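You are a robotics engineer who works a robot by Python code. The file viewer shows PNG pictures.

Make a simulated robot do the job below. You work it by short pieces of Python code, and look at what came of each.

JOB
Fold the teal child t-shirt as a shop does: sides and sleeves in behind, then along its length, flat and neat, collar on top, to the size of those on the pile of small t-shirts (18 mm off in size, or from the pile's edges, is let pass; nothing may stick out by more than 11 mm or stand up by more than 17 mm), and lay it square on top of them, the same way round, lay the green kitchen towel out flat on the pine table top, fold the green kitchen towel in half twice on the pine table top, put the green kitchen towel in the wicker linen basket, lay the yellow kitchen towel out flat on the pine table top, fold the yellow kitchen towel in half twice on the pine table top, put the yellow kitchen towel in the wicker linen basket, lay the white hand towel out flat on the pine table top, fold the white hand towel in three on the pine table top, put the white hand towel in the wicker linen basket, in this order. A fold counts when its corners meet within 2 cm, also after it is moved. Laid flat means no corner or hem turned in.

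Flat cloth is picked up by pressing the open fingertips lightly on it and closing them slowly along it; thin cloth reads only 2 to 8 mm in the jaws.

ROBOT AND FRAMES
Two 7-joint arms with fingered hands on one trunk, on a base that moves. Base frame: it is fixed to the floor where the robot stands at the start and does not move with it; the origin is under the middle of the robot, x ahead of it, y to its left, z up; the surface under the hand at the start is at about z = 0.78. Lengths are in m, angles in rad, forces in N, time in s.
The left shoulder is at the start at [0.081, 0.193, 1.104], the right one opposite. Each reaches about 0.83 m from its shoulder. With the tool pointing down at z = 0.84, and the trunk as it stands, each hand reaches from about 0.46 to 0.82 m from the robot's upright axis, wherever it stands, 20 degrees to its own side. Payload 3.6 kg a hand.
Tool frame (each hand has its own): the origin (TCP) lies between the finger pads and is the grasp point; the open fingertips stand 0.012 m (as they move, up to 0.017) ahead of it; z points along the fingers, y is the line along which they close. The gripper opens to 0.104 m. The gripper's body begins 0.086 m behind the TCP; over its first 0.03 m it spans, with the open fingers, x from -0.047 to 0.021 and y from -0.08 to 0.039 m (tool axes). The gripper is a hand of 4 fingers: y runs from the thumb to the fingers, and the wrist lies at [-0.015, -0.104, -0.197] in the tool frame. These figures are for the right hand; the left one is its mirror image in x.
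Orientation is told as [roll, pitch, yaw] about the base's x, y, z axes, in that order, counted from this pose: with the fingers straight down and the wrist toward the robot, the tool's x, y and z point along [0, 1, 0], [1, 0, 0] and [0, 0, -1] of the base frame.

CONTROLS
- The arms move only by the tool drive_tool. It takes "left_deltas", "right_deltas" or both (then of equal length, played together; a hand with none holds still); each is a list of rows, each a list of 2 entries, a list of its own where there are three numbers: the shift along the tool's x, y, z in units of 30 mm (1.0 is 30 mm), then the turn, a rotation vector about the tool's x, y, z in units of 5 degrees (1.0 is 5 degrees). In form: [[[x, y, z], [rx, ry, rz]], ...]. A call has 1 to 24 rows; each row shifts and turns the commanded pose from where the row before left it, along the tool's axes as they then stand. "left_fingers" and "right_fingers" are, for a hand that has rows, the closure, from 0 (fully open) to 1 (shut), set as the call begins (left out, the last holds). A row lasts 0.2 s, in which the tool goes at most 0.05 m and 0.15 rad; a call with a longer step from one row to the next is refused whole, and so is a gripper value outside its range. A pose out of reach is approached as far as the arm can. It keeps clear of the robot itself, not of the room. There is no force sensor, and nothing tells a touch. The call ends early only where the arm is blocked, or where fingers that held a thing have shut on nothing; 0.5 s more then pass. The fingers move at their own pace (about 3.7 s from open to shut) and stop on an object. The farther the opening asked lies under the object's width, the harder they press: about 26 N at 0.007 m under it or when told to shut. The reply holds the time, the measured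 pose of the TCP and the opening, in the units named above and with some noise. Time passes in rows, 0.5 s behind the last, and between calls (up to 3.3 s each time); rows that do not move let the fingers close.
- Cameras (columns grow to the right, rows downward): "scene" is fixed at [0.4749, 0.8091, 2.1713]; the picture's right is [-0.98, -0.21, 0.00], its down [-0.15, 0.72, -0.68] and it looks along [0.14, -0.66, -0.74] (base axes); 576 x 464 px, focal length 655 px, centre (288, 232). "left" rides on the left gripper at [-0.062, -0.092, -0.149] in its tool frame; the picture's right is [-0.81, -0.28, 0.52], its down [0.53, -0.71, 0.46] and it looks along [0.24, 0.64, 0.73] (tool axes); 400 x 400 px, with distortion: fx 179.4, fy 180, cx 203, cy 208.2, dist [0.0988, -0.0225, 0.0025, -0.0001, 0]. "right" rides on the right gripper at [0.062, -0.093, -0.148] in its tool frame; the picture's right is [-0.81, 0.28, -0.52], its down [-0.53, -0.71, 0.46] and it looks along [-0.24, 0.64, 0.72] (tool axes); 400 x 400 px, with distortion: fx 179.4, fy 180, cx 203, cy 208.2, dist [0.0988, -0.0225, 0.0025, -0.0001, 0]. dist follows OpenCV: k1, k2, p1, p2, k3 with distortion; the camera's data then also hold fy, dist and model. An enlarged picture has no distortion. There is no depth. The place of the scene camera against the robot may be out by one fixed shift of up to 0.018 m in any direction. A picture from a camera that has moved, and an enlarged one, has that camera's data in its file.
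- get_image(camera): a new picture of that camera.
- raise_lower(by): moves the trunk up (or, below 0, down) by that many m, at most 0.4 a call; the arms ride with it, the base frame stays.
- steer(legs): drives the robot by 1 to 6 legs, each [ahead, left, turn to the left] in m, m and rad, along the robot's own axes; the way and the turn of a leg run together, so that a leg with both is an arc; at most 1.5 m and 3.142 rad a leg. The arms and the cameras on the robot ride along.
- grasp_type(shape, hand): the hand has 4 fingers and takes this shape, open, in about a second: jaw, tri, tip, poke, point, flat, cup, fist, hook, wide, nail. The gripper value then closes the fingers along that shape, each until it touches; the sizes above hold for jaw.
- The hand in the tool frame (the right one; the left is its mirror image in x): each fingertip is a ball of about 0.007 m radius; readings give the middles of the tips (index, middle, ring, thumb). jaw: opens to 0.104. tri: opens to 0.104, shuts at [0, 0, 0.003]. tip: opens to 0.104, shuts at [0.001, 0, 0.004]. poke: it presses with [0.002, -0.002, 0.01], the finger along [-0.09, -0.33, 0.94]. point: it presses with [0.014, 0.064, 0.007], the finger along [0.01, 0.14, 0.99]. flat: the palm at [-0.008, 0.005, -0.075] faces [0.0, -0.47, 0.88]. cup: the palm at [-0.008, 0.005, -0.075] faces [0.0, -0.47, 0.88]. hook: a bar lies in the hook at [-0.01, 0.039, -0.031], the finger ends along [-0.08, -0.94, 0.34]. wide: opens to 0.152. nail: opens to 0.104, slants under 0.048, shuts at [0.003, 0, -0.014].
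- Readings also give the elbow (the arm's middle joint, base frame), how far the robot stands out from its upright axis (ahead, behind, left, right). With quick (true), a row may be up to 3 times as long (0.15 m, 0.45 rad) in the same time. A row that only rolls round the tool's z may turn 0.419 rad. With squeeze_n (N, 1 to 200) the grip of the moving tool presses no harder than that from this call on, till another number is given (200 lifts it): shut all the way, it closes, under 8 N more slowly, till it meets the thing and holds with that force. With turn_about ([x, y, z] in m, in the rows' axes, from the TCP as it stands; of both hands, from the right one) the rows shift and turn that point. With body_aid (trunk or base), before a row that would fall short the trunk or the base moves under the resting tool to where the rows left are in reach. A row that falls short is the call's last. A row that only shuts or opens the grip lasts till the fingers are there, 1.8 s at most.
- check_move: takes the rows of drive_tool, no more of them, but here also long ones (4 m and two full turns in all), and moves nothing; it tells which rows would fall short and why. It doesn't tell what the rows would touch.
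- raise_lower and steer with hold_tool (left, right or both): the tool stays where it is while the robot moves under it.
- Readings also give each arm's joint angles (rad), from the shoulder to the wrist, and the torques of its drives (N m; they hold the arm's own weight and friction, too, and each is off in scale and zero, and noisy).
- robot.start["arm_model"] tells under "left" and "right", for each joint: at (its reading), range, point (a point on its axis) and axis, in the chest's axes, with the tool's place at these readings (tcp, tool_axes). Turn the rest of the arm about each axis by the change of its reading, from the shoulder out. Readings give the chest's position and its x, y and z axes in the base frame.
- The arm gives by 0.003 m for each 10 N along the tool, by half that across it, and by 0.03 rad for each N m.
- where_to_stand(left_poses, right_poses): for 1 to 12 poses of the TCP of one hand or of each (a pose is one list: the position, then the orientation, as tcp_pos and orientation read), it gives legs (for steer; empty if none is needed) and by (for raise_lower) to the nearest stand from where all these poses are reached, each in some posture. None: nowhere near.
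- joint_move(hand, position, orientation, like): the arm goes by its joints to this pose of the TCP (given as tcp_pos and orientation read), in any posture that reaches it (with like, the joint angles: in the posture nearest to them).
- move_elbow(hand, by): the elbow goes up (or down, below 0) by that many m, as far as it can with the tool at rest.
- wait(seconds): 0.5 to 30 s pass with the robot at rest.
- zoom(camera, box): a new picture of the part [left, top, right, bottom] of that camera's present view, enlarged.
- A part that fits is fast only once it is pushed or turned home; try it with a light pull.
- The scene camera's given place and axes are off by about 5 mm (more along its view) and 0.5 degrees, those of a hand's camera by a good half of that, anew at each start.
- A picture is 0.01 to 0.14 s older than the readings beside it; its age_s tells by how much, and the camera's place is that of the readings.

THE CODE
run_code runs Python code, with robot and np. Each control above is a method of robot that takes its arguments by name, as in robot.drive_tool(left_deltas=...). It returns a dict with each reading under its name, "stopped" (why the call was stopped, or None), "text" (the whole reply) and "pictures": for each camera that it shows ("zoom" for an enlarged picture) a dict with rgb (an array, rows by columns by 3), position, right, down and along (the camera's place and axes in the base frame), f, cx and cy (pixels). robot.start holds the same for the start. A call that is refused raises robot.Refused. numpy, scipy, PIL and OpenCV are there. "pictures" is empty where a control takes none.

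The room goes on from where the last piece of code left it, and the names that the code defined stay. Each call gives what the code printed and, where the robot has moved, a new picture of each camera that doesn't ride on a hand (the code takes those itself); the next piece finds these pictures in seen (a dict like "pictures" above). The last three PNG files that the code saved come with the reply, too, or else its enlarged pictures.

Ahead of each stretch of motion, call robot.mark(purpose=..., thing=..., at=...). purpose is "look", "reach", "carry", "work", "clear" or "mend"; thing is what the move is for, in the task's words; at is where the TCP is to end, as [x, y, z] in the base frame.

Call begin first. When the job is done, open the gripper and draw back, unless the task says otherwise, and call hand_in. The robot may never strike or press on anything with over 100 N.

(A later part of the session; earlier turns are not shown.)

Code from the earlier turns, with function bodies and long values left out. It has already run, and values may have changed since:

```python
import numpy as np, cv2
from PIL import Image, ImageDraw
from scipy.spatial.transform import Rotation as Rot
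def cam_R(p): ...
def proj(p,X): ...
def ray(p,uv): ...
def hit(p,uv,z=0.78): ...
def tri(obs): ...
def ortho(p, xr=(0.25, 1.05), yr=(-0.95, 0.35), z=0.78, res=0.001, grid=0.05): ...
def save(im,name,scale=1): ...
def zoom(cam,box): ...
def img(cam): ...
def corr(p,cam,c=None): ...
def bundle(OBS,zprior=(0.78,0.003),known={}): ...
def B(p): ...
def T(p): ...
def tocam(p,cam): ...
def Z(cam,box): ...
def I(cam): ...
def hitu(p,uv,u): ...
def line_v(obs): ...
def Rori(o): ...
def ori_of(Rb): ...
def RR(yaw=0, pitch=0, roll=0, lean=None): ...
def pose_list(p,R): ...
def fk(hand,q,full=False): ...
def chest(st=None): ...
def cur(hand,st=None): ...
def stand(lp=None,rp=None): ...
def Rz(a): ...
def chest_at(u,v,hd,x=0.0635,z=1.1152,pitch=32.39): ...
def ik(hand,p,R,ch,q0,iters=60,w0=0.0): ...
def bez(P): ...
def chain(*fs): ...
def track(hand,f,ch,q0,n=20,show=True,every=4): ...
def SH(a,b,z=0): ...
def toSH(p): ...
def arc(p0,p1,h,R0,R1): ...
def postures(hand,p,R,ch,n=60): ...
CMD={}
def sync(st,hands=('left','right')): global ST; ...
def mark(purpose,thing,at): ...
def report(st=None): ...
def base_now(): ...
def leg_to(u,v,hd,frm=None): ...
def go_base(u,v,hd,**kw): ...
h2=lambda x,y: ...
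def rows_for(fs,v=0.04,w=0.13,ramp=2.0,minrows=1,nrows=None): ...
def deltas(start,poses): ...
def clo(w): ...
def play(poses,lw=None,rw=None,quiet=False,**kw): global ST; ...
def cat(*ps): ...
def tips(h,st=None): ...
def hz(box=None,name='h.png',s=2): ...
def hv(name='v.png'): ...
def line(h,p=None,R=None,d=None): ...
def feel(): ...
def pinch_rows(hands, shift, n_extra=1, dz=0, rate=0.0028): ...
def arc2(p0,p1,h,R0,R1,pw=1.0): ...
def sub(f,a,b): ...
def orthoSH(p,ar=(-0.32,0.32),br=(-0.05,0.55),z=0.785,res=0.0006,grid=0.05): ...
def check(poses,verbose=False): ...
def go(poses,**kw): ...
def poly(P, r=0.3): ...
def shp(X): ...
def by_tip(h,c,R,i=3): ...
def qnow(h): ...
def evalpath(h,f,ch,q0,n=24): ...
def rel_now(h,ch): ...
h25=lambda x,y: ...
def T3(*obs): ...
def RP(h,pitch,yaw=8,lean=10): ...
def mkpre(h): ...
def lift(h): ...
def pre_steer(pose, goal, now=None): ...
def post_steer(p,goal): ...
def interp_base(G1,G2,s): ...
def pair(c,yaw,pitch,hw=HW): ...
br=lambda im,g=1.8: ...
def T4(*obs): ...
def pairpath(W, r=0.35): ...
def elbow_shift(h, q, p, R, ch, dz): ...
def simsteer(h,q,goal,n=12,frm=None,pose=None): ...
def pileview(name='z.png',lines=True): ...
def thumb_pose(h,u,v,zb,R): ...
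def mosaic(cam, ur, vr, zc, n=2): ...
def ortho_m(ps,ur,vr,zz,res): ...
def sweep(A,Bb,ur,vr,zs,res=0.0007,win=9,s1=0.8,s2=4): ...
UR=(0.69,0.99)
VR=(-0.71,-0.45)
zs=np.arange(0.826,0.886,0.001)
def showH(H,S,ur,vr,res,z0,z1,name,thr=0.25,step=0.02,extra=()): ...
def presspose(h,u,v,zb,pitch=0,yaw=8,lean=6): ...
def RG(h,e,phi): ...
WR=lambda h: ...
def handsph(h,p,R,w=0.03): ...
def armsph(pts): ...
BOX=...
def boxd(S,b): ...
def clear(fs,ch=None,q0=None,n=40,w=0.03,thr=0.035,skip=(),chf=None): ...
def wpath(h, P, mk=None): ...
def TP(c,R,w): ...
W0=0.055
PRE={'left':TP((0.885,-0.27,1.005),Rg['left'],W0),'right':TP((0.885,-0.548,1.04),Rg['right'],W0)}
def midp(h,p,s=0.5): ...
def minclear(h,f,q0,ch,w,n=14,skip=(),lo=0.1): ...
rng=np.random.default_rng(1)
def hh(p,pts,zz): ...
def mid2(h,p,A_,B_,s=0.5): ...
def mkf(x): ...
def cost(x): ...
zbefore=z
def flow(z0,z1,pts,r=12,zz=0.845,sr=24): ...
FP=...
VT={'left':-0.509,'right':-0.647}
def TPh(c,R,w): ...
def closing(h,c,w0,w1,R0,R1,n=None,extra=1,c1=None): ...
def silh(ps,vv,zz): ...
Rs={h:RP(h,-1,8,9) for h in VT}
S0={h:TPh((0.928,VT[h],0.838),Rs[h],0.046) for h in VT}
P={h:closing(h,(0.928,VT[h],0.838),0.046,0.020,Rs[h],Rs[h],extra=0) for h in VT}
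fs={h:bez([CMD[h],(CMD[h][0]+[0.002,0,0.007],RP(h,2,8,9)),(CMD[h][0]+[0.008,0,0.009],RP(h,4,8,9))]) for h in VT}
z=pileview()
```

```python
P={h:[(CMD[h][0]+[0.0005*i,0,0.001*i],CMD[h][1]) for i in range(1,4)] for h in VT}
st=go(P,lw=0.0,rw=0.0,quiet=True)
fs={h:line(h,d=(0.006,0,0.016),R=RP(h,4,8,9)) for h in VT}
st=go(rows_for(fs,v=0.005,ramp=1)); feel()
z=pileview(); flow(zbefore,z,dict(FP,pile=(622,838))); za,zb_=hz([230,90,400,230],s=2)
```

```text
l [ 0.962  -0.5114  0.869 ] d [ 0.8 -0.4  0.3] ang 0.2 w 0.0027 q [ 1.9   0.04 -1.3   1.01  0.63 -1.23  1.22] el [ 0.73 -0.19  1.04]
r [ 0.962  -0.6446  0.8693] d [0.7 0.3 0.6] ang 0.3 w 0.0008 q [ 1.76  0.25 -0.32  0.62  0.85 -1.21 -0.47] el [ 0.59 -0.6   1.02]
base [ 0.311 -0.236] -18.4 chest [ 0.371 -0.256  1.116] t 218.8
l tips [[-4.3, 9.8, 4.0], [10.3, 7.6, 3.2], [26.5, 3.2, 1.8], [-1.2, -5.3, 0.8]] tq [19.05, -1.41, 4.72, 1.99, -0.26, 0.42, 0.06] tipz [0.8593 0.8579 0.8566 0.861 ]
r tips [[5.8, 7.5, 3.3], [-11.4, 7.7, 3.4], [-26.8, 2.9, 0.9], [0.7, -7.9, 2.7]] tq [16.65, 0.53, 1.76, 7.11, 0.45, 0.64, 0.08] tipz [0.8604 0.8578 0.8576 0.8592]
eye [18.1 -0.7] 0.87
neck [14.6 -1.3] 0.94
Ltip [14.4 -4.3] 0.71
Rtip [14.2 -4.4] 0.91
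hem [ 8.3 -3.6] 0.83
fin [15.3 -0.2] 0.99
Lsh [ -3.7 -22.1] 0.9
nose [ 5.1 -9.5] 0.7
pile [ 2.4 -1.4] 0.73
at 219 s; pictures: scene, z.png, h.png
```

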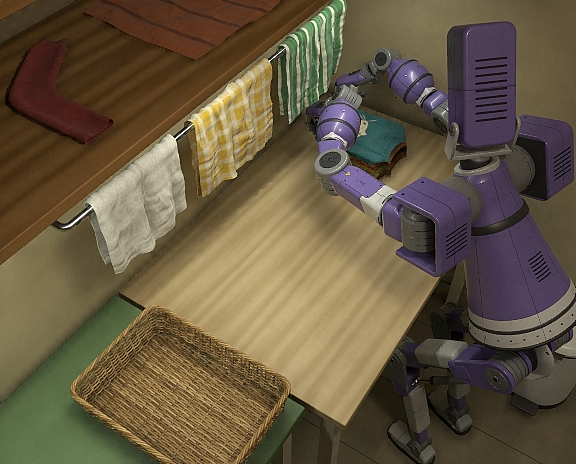

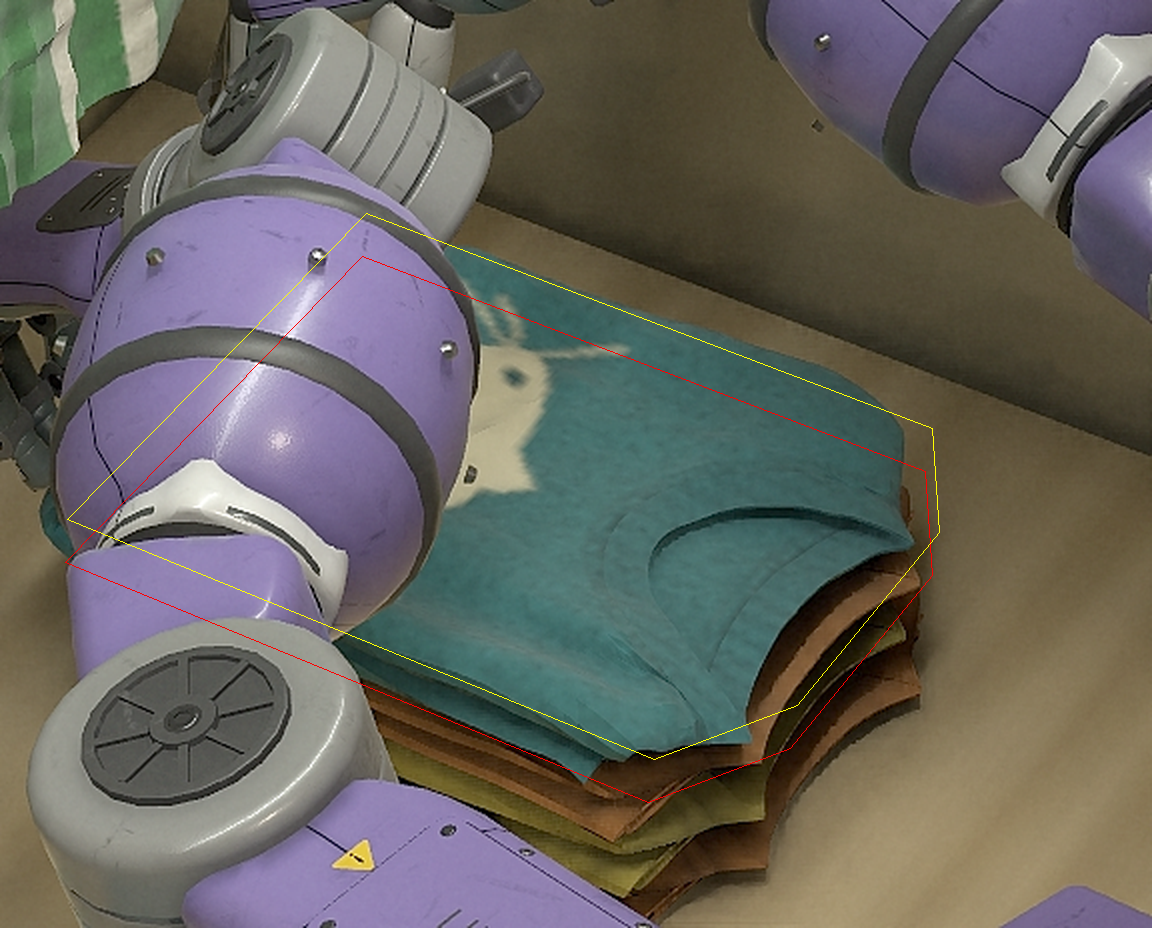

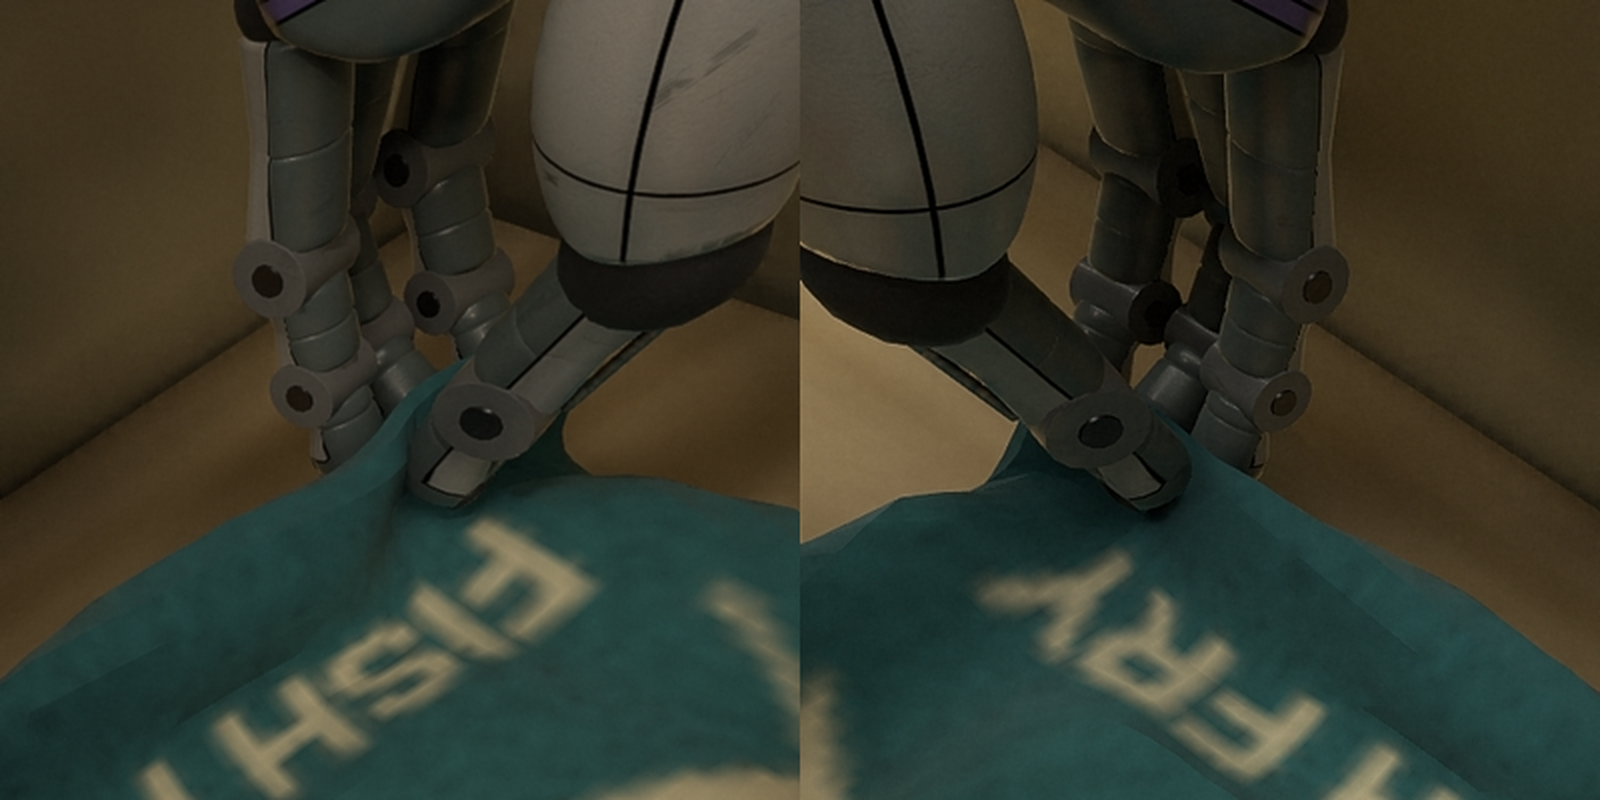

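```python
fs={h:poly([CMD[h],(CMD[h][0]+[-0.014,0,0.001],CMD[h][1]),(CMD[h][0]+[-0.020,0,-0.012],CMD[h][1])],0.4) for h in VT}
st=go(rows_for(fs,v=0.005,ramp=1))
z=pileview(); flow(zbefore,z,dict(FP,pile=(622,838))); a,b=hv()
```

```text
l [ 0.9419 -0.511   0.8566] d [ 0.6  0.  -0.1] ang 0.2 w 0.0027 q [ 1.87  0.07 -1.34  1.11  0.61 -1.26  1.3 ] el [ 0.73 -0.18  1.03]
r [ 0.9422 -0.6444  0.8567] d [1.  0.6 0. ] ang 0.1 w 0.0008 q [ 1.64  0.3  -0.31  0.84  0.85 -1.26 -0.4 ] el [ 0.56 -0.61  0.99]
base [ 0.311 -0.236] -18.4 chest [ 0.371 -0.256  1.116] t 220.8
eye [  2.5 -11.9] 0.58
neck [11.  -1.2] 0.96
Ltip [11.2 -3.2] 0.71
Rtip [11.  -3.4] 0.85
hem [ 5.1 -2.8] 0.76
fin [11.7 -0.3] 1.0
Lsh [10.5 -3.8] 0.9
nose [ 15.5 -20.1] 0.65
pile [-0.1 -0.7] 0.84
at 222 s; pictures: scene, z.png, v.png
```

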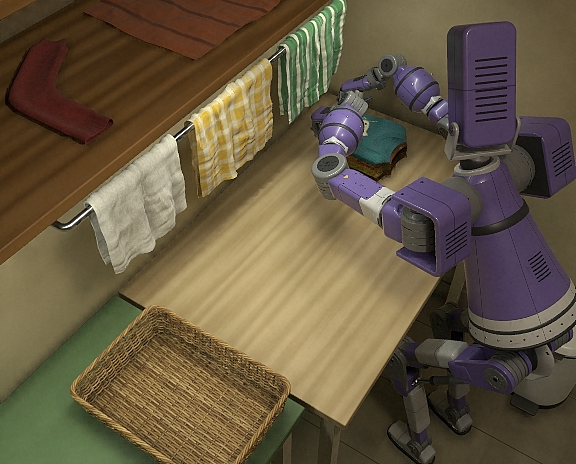

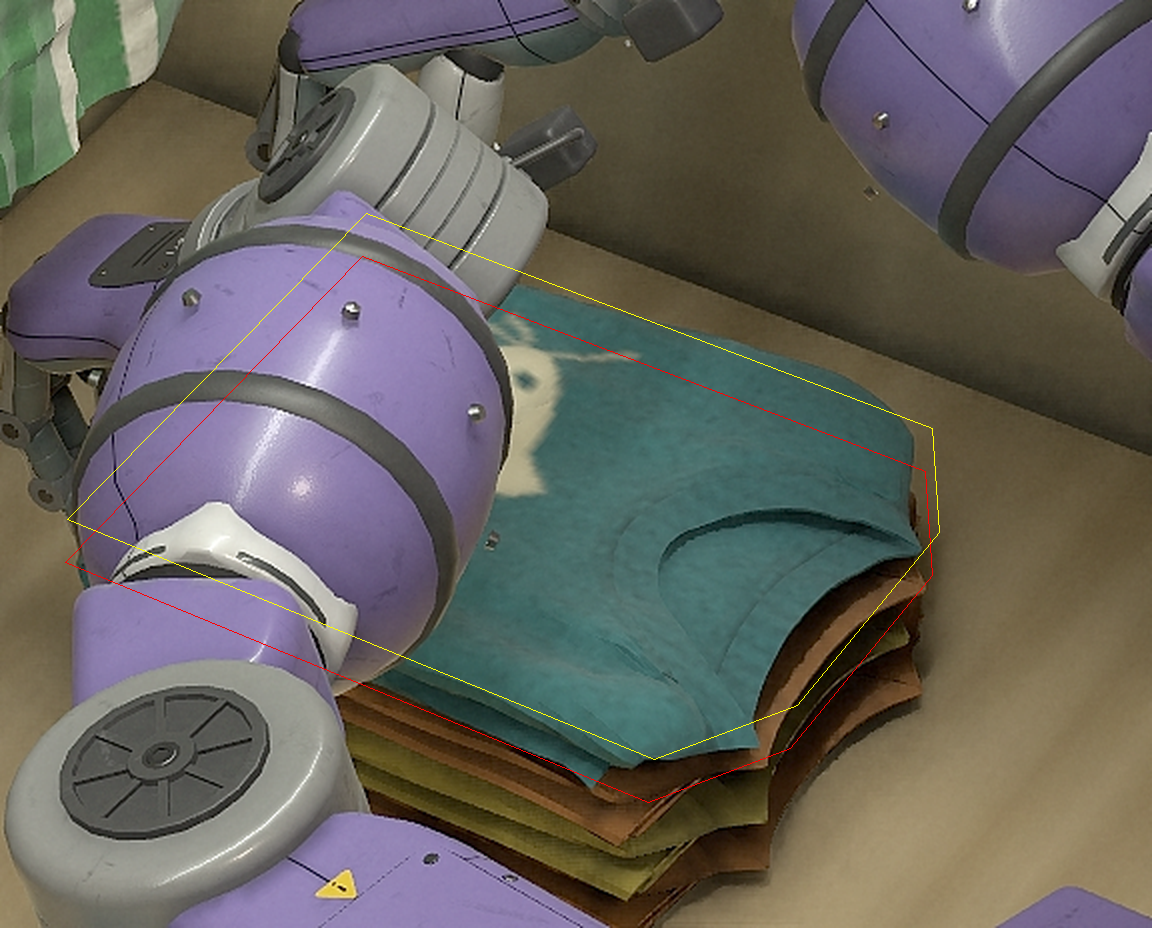

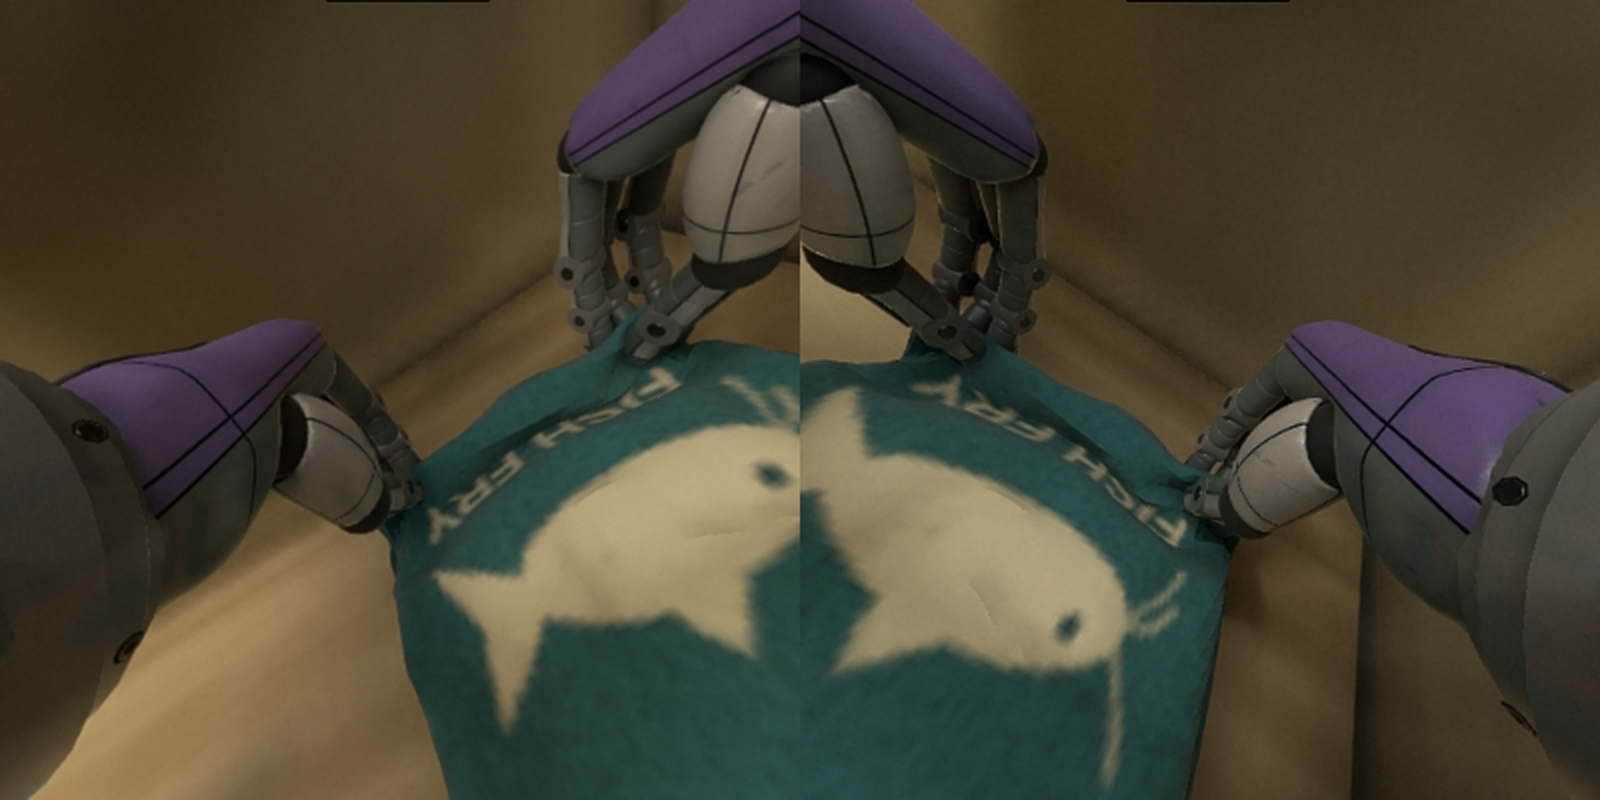

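```python
P={h:[(CMD[h][0]+[0.0022*min(i,5),0,0.0],CMD[h][1]) for i in range(1,7)] for h in VT}
st=go(P,lw=0.034,rw=0.034,quiet=True)
mark('clear','teal child t-shirt',(0.90,-0.578,0.905))
fs={h:poly([CMD[h],(CMD[h][0]+[0.002,0,0.035],RP(h,10,8,8)),(CMD[h][0]+[-0.05,0,0.05],RP(h,10,8,8))],0.4) for h in VT}
st=go(rows_for(fs,v=0.02))
z=pileview(); flow(zbefore,z,dict(FP,pile=(622,838))); a,b=hv()
A=mosaic('left',UR,VR,0.855); Bb=mosaic('right',UR,VR,0.855)
H2,S2=sweep(A,Bb,UR,VR,zs)
showH(H2,S2,UR,VR,0.0007,0.83,0.88,'H.png',extra=[br(ortho_m(Bb,UR,VR,0.855,0.0007)[0].astype(np.uint8),1.5)])
print(a['position'])
for vv in (-0.53,-0.55,-0.57,-0.59,-0.61,-0.63): print(vv,[round(silh(X,vv,0.85),4) for X in (A,Bb)])
```

```text
l [ 0.903  -0.5114  0.9068] d [ 0.7 -0.4  0.1] ang 0.2 w 0.0339 q [ 1.92  0.11 -1.36  1.38  0.54 -1.46  1.43] el [ 0.74 -0.17  1.05]
r [ 0.9027 -0.6444  0.9069] d [0.5 0.6 0.2] ang 0.2 w 0.0347 q [ 1.48  0.42 -0.24  1.28  0.88 -1.36 -0.26] el [ 0.52 -0.63  0.95]
base [ 0.311 -0.236] -18.4 chest [ 0.371 -0.256  1.116] t 225.7
eye [ 11.4 -12.9] 0.43
neck [12.1 -0.5] 0.87
Ltip [13.3 -2.1] 0.62
Rtip [12.1 -3.6] 0.74
hem [ 5.9 -2.5] 0.68
fin [ 13.6 -21.9] 0.63
Lsh [ 7.8 -6.8] 0.88
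nose [-3.5  8. ] 0.87
pile [ 0.7 -0.5] 0.75
[ 0.77934869 -0.53938476  1.04444145]
-0.53 [np.float64(0.9748), np.float64(0.9744)]
-0.55 [np.float64(0.9736), np.float64(0.9732)]
-0.57 [np.float64(0.9778), np.float64(0.9774)]
-0.59 [np.float64(0.9784), np.float64(0.9776)]
-0.61 [np.float64(0.9806), np.float64(0.9798)]
-0.63 [np.float64(0.975), np.float64(0.974)]
at 226 s; pictures: scene, z.png, v.png, H.png
```

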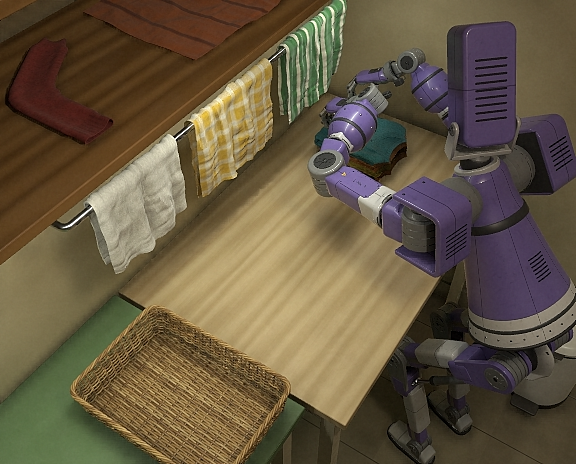

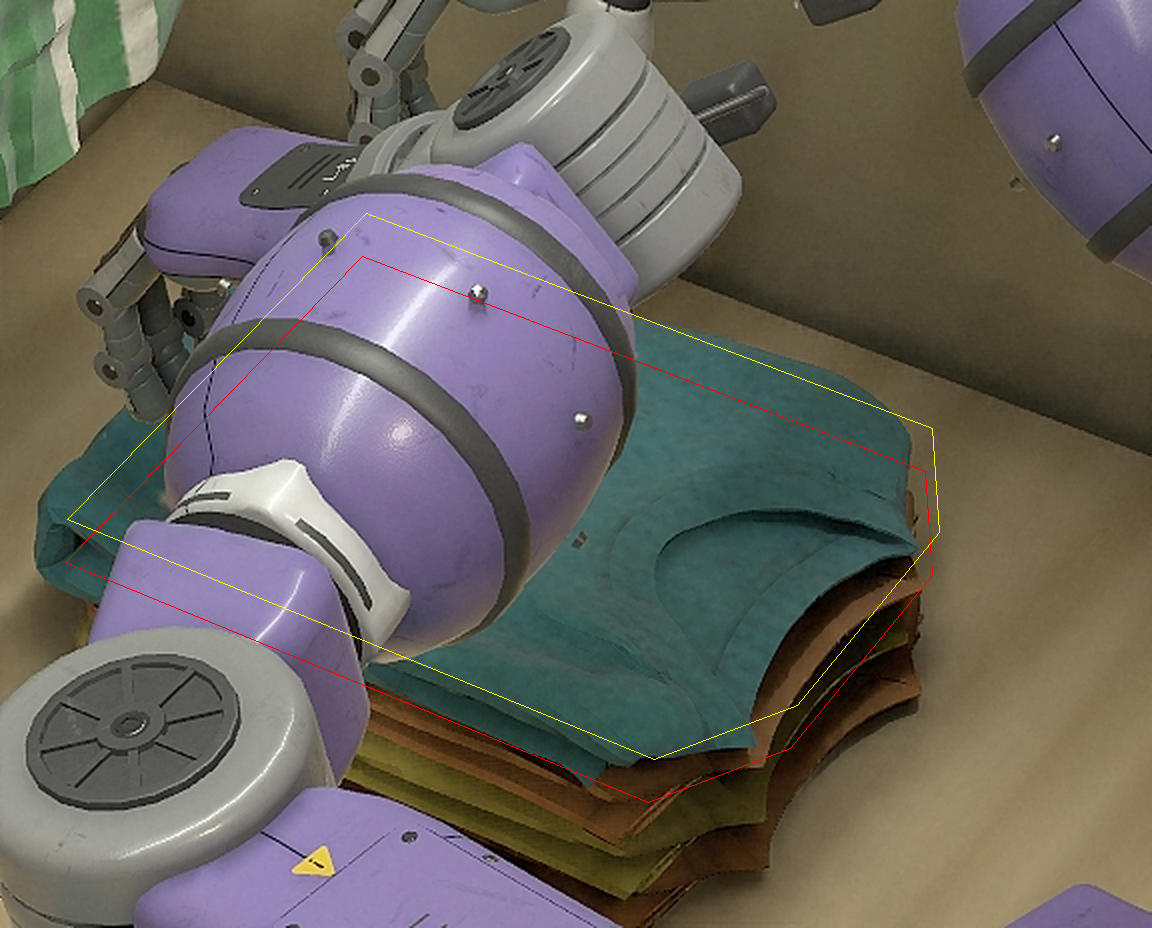

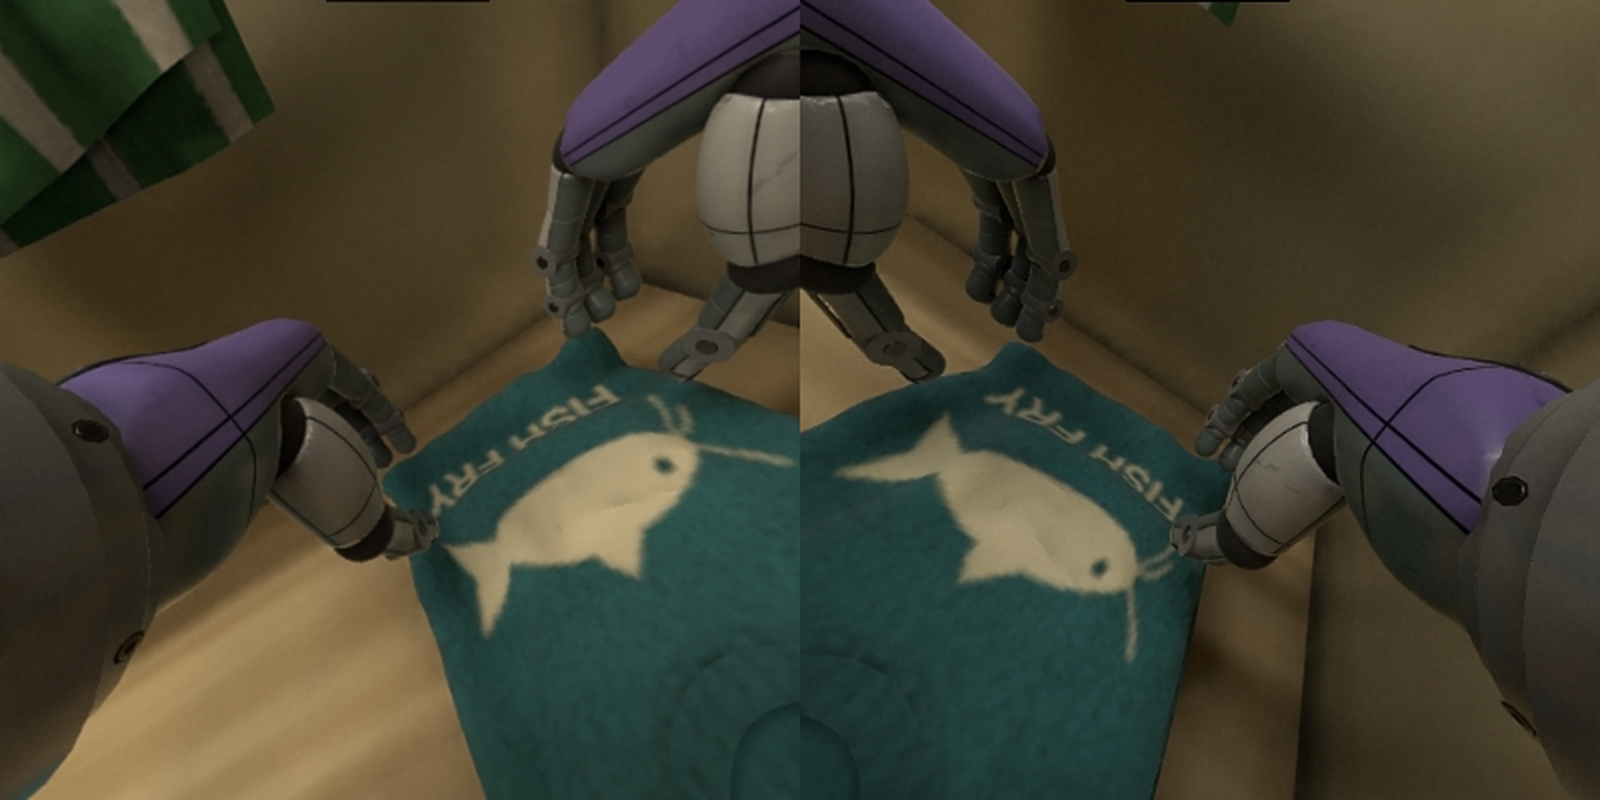

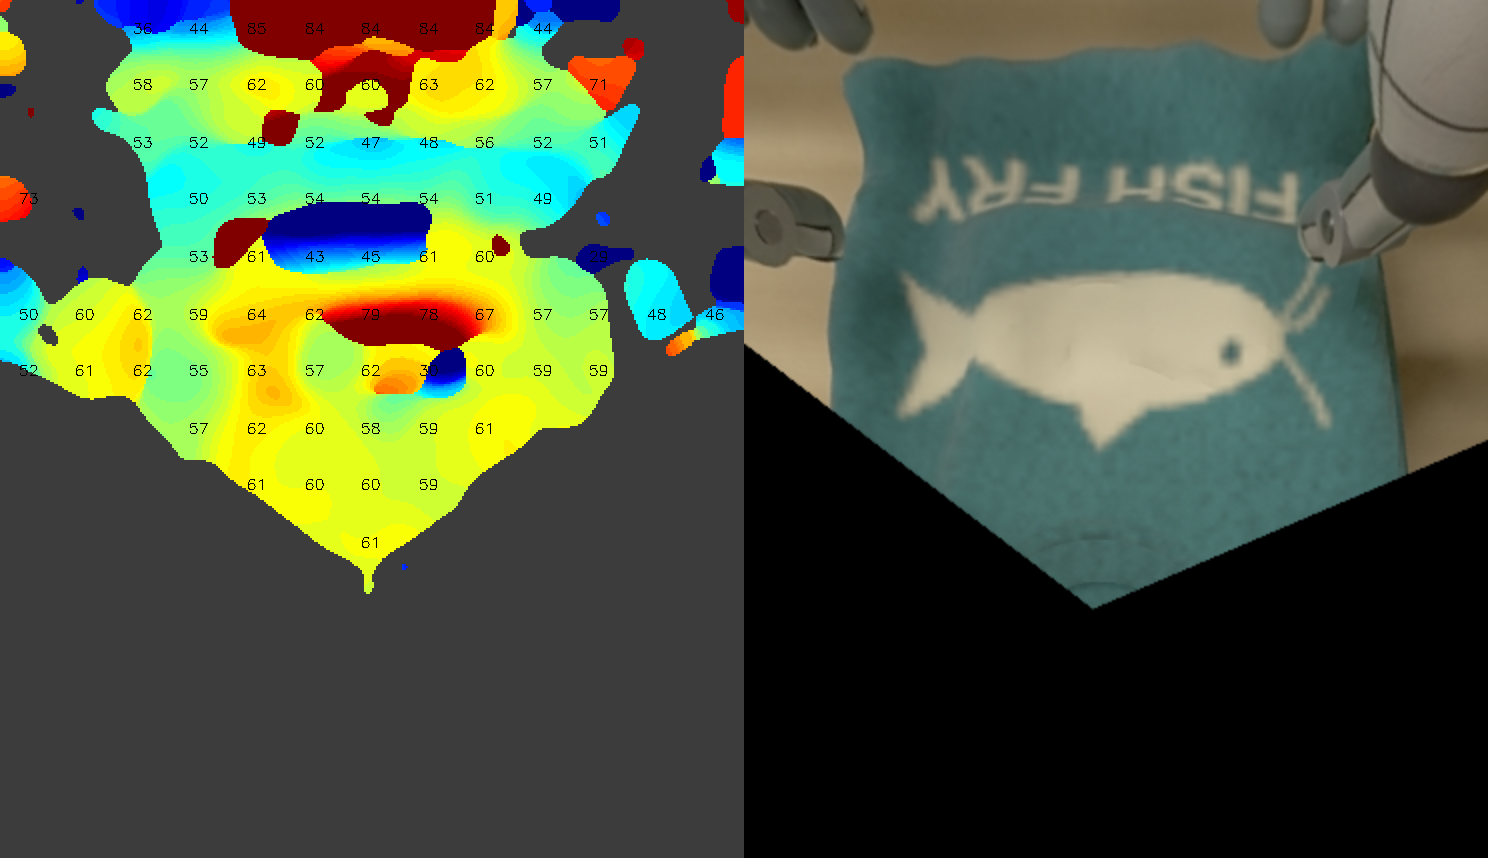

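```python
Rm=bez([CMD['right'],PRE['right']])(0.5)[1]
def mkf(x): return bez([CMD['right'],(x[:3],Rot.from_rotvec(x[3:]).as_matrix()@Rm),PRE['right']])
x=np.array([0.828,-0.637,1.012,-0.345,0.725,-0.059])
def cost(x):
    q,W,M,Ms,out=evalpath('right',mkf(x),chest(),qnow('right'),14)
    D=min(boxd(np.vstack([handsph('right',o[2],o[3],0.05),armsph(o[1])]),bx).min() for o in out[2:-1] for k,bx in BOX.items())
    return min(D,0.04)-5*W-0.1*max(0,0.15-M)-0.003*np.linalg.norm(x[3:])
best=cost(x)
for it in range(60):
    y=x+rng.normal(size=6)*[0.015,0.015,0.015,0.1,0.1,0.1]; c=cost(y)
    if c>best: best=c;x=y
print(best,x.round(3))
fs={'left':bez([CMD['left'],mid2('left',(0.90,-0.39,0.95),CMD['left'],PRE['left']),PRE['left']]),'right':mkf(x)}
q1=clear(fs,w=W0,thr=0.04)
mark('reach','green kitchen towel',(0.89,-0.41,1.05))
if best>0.025:
    st=go(rows_for(fs,v=0.035,w=0.135),lw=W0,rw=W0)
    z=pileview(); a,b=hv()
    za=Z('left',[130,180,310,330]); zb=Z('right',[120,180,300,350]); save(np.hstack([br(za['rgb'],1.5),br(zb['rgb'],1.5)]),'h.png',2)
```

```text
0.036371936205503545 [ 0.814 -0.638  1.046 -0.653  1.009 -0.133]
left err 0.0 margin 0.25 (1.0, 3) q [ 2.18  1.   -2.31  1.99 -1.74 -1.24  1.63] el [0.7  0.1  1.09] | pile 0.023@0.00#3, green 0.027@0.00#10
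right err 0.0 margin 0.41 (0.32, 6) q [ 1.3   0.22  0.11  1.28  2.02 -1.54 -2.53] el [ 0.52 -0.58  0.9 ] | pile 0.023@0.00#3, green 0.027@1.00#3
  arms apart 0.023@0.00 #12 #12
l [ 0.8617 -0.2916  1.0199] d [ 0.9 -0.2 -0.1] ang 0.2 w 0.0538 q [ 2.07  1.04 -2.17  1.98 -1.79 -1.17  1.64] el [0.7  0.11 1.08]
r [ 0.8637 -0.5251  1.0577] d [0.5 0.4 0.1] ang 0.2 w 0.0538 q [ 1.31  0.22  0.11  1.28  2.02 -1.54 -2.53] el [ 0.52 -0.58  0.9 ]
base [ 0.311 -0.236] -18.4 chest [ 0.371 -0.256  1.116] t 230.6
at 231 s; pictures: scene, z.png, v.png, h.png
```

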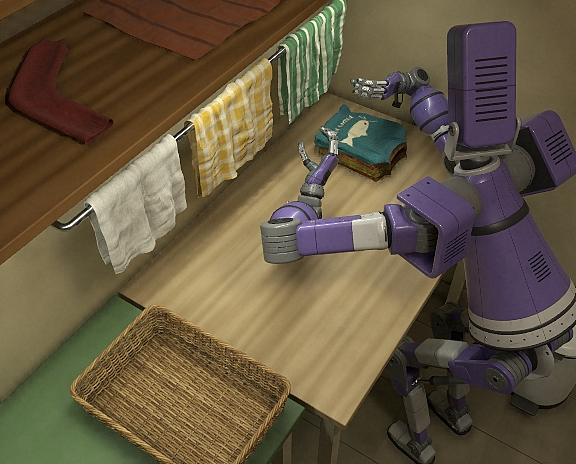

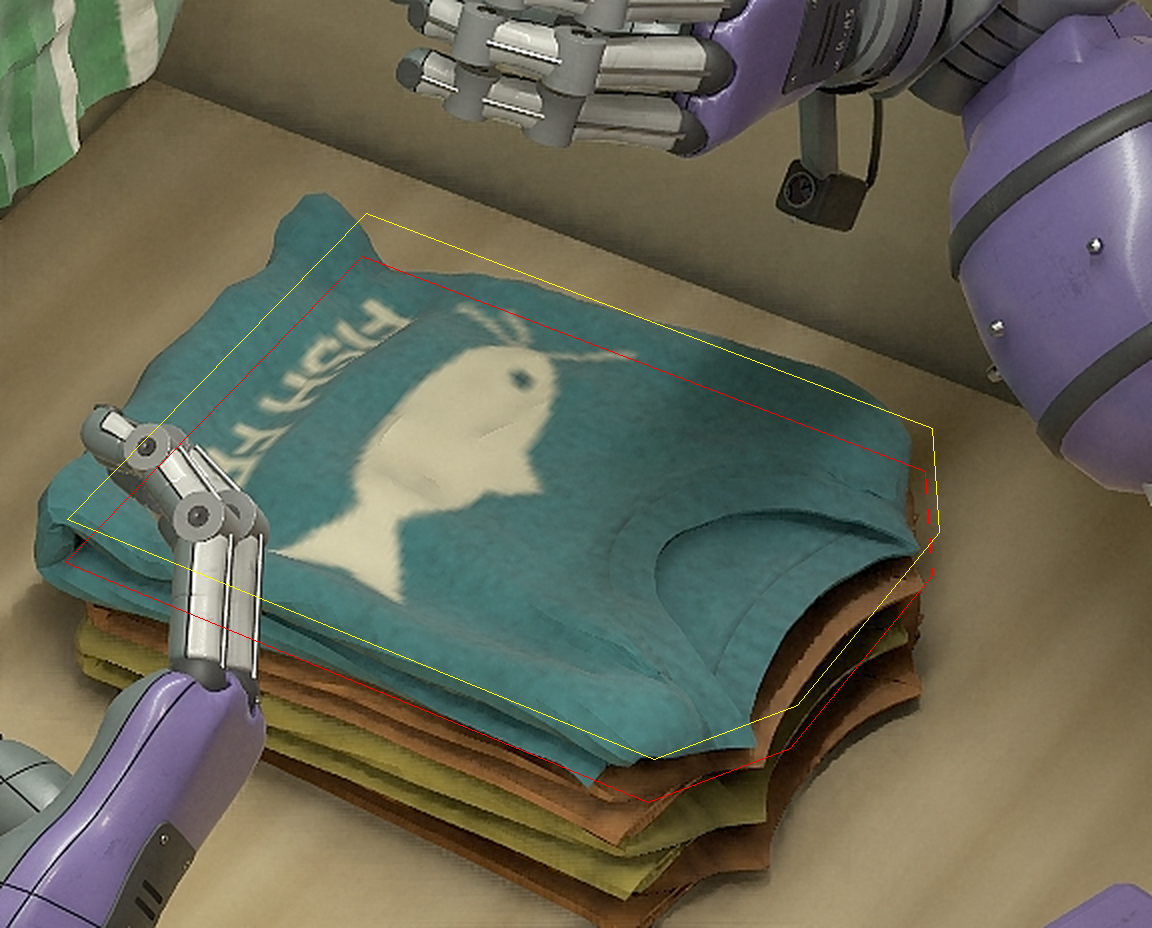

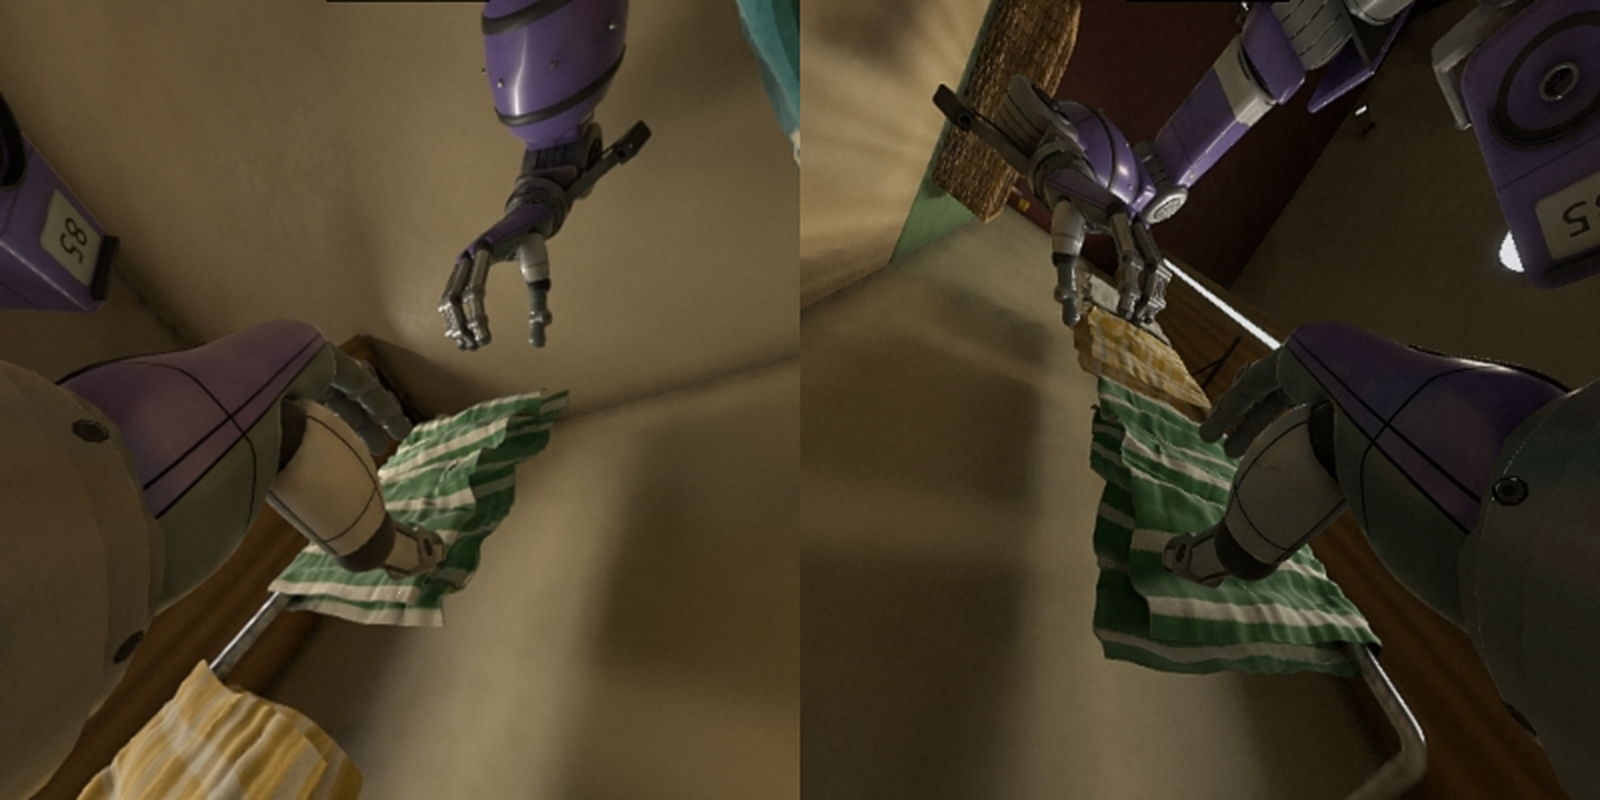

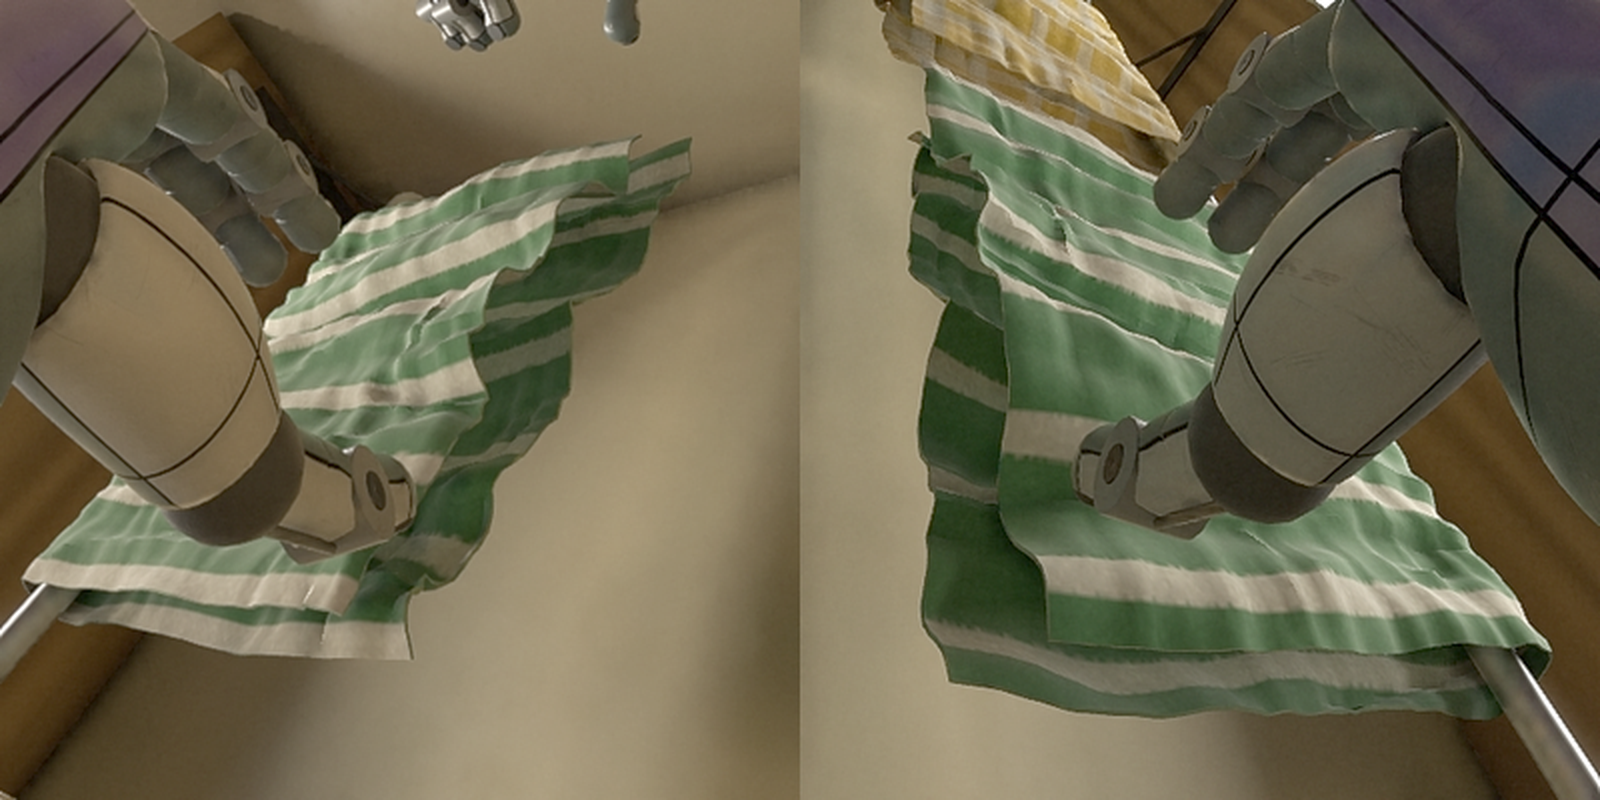

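```python
s=I('scene'); c=proj(s,np.array([[0.94,-0.40,1.08]]))[0]
zg=Z('scene',[int(c[0]-45),int(c[1]-40),int(c[0]+45),int(c[1]+33)]); save(br(zg['rgb'],1.3),'z.png',2)
print('FR',T4((za,(641/2,136/2)),(zb,(248/2,641/2))))
print('BR',T4((za,(692/2,138/2)),(zb,(149/2,681/2))))
print('FL',T4((za,(343/2,613/2)),(zb,(125/2,66/2))))
print('BL?',T4((za,(412/2,659/2)),(zb,(125/2,66/2))))
print(a['position'],b['position'])
ze=Z('left',[340,0,400,130]); save(br(ze['rgb'],1.6),'h.png',2)
for zz in (0.855,0.86,0.865,0.87,0.875):
    p=hit(z,[(318/2,193/2)],zz); print(p.round(3),(proj(ze,p)*2).round(0),proj(a,p).round(0))
```

```text
FR (array([ 0.9394, -0.5487,  1.0681]), [[0.1, 0.0], [0.2, -0.1]])
BR (array([ 0.9505, -0.5518,  1.0484]), [[-0.1, -0.0], [-0.1, 0.1]])
FL (array([ 0.9275, -0.2714,  1.0558]), [[-0.8, -0.5], [-0.4, 0.2]])
BL? (array([ 0.9353, -0.2713,  1.0494]), [[-18.8, -11.3], [-10.4, 3.7]])
[ 0.80261642 -0.19167427  0.87197223] [ 0.78885489 -0.65029709  0.94374386]
[[ 0.976 -0.677  0.855]] [[872. 815.]] [[425. 132.]]
[[ 0.973 -0.671  0.86 ]] [[845. 822.]] [[420. 133.]]
[[ 0.97  -0.665  0.865]] [[818. 829.]] [[416. 134.]]
[[ 0.966 -0.658  0.87 ]] [[791. 836.]] [[411. 136.]]
[[ 0.963 -0.652  0.875]] [[763. 843.]] [[406. 137.]]
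at 231 s; pictures: z.png, h.png
```

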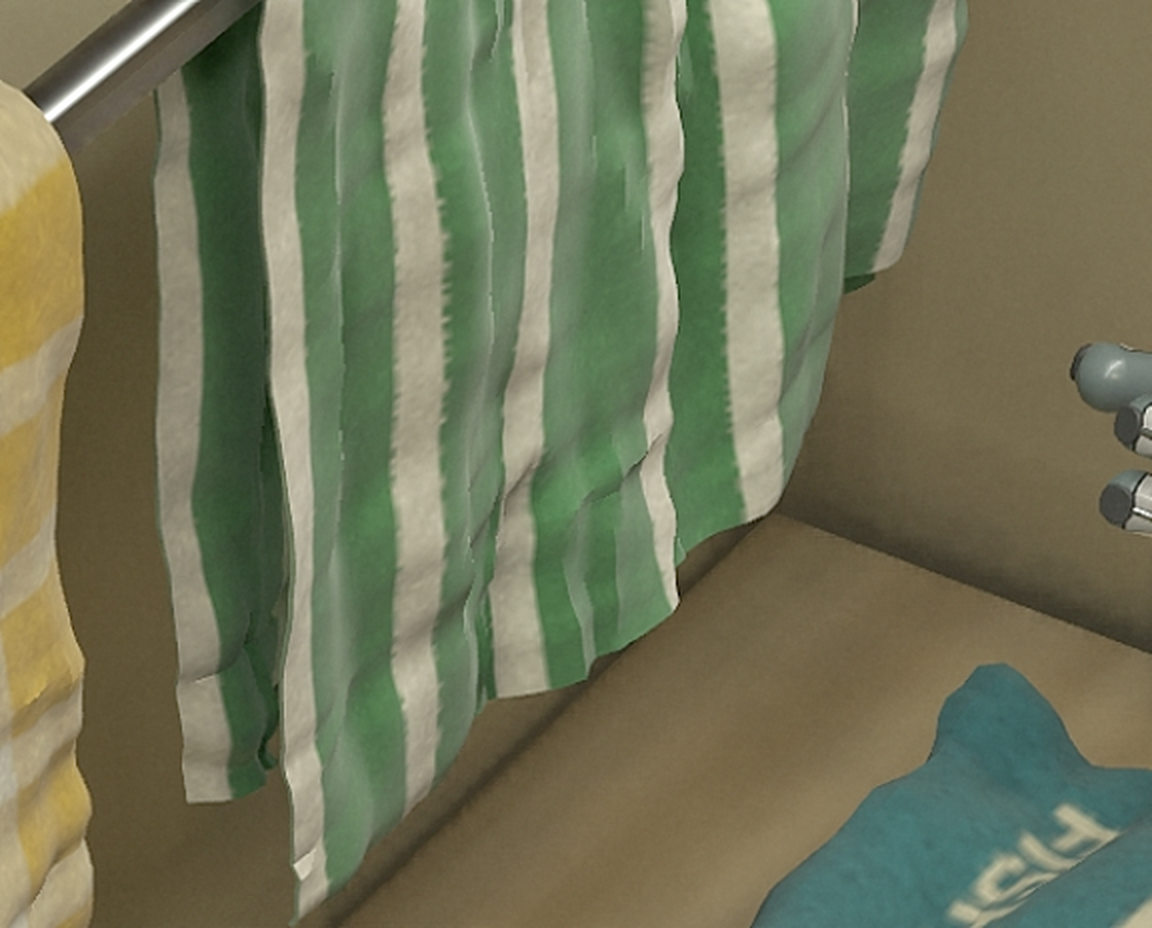

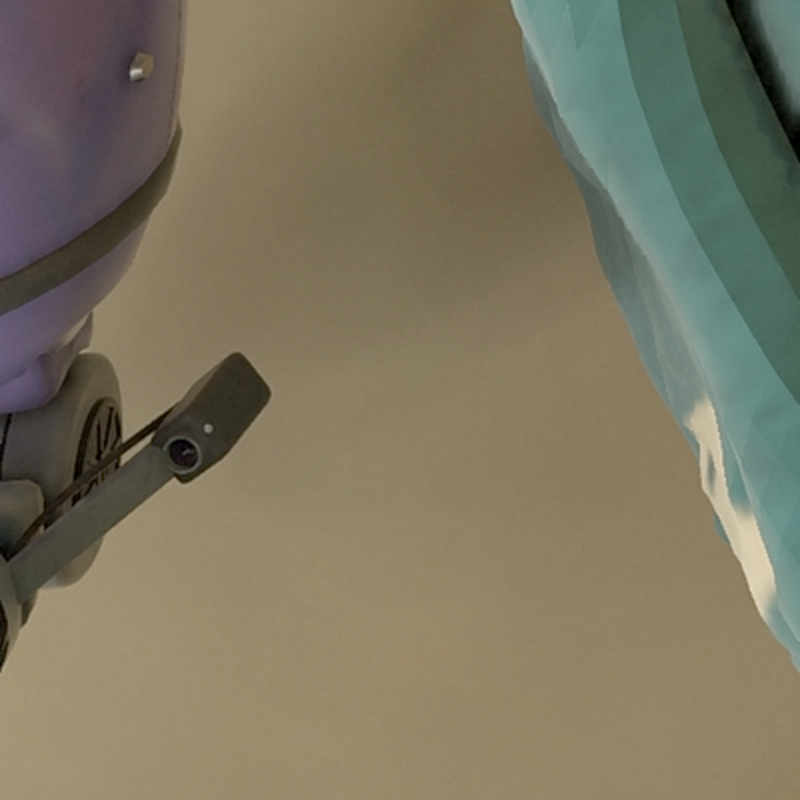

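```python
print('FL',T4((za,(343/2,613/2)),(zb,(125/2,66/2)),(zg,(293/2,926/2))))
print('BL',T4((za,(412/2,659/2)),(zg,(187/2,802/2))))
t=A[2]; im=np.array(Image.fromarray(br(t['rgb'],1.6)).resize((800,800),Image.LANCZOS))
for zz in (0.855,0.86,0.865,0.87,0.875):
    p=hit(z,[(318/2,193/2)],zz); q=(proj(t,p)[0]*2).astype(int); cv2.circle(im,tuple(q),3,(255,0,0),-1); cv2.putText(im,str(zz),(q[0]+5,q[1]-5*int((zz-0.85)*400)),0,0.35,(255,255,0),1)
save(im,'h.png')
# hem lines of both flaps near the corners
def hemline(p,pts,u): return hitu(p,np.array(pts)/2,u).round(3)
print(T4((za,(627/2,193/2)),(zb,(245/2,598/2))), T4((za,(688/2,174/2)),(zb,(137/2,640/2))))
print(T4((za,(553/2,225/2)),(zb,(203/2,455/2))), T4((za,(650/2,222/2)),(zb,(133/2,490/2))))
```

```text
FL (array([ 0.9284, -0.2699,  1.0556]), [[-1.1, 3.2], [-1.2, 0.2], [4.4, -2.0]])
BL (array([ 0.9638, -0.282 ,  1.0657]), [[0.7, 3.6], [4.0, -1.3]])
(array([ 0.9552, -0.5276,  1.0803]), [[-2.2, -0.6], [-3.8, 2.0]]) (array([ 0.9604, -0.5365,  1.0522]), [[-0.7, -0.1], [-1.3, 0.6]])
(array([ 0.9454, -0.4809,  1.0828]), [[10.6, 3.3], [14.5, -7.8]]) (array([ 0.9582, -0.4942,  1.0556]), [[0.8, 0.2], [1.2, -0.5]])
at 231 s; pictures: h.png
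```

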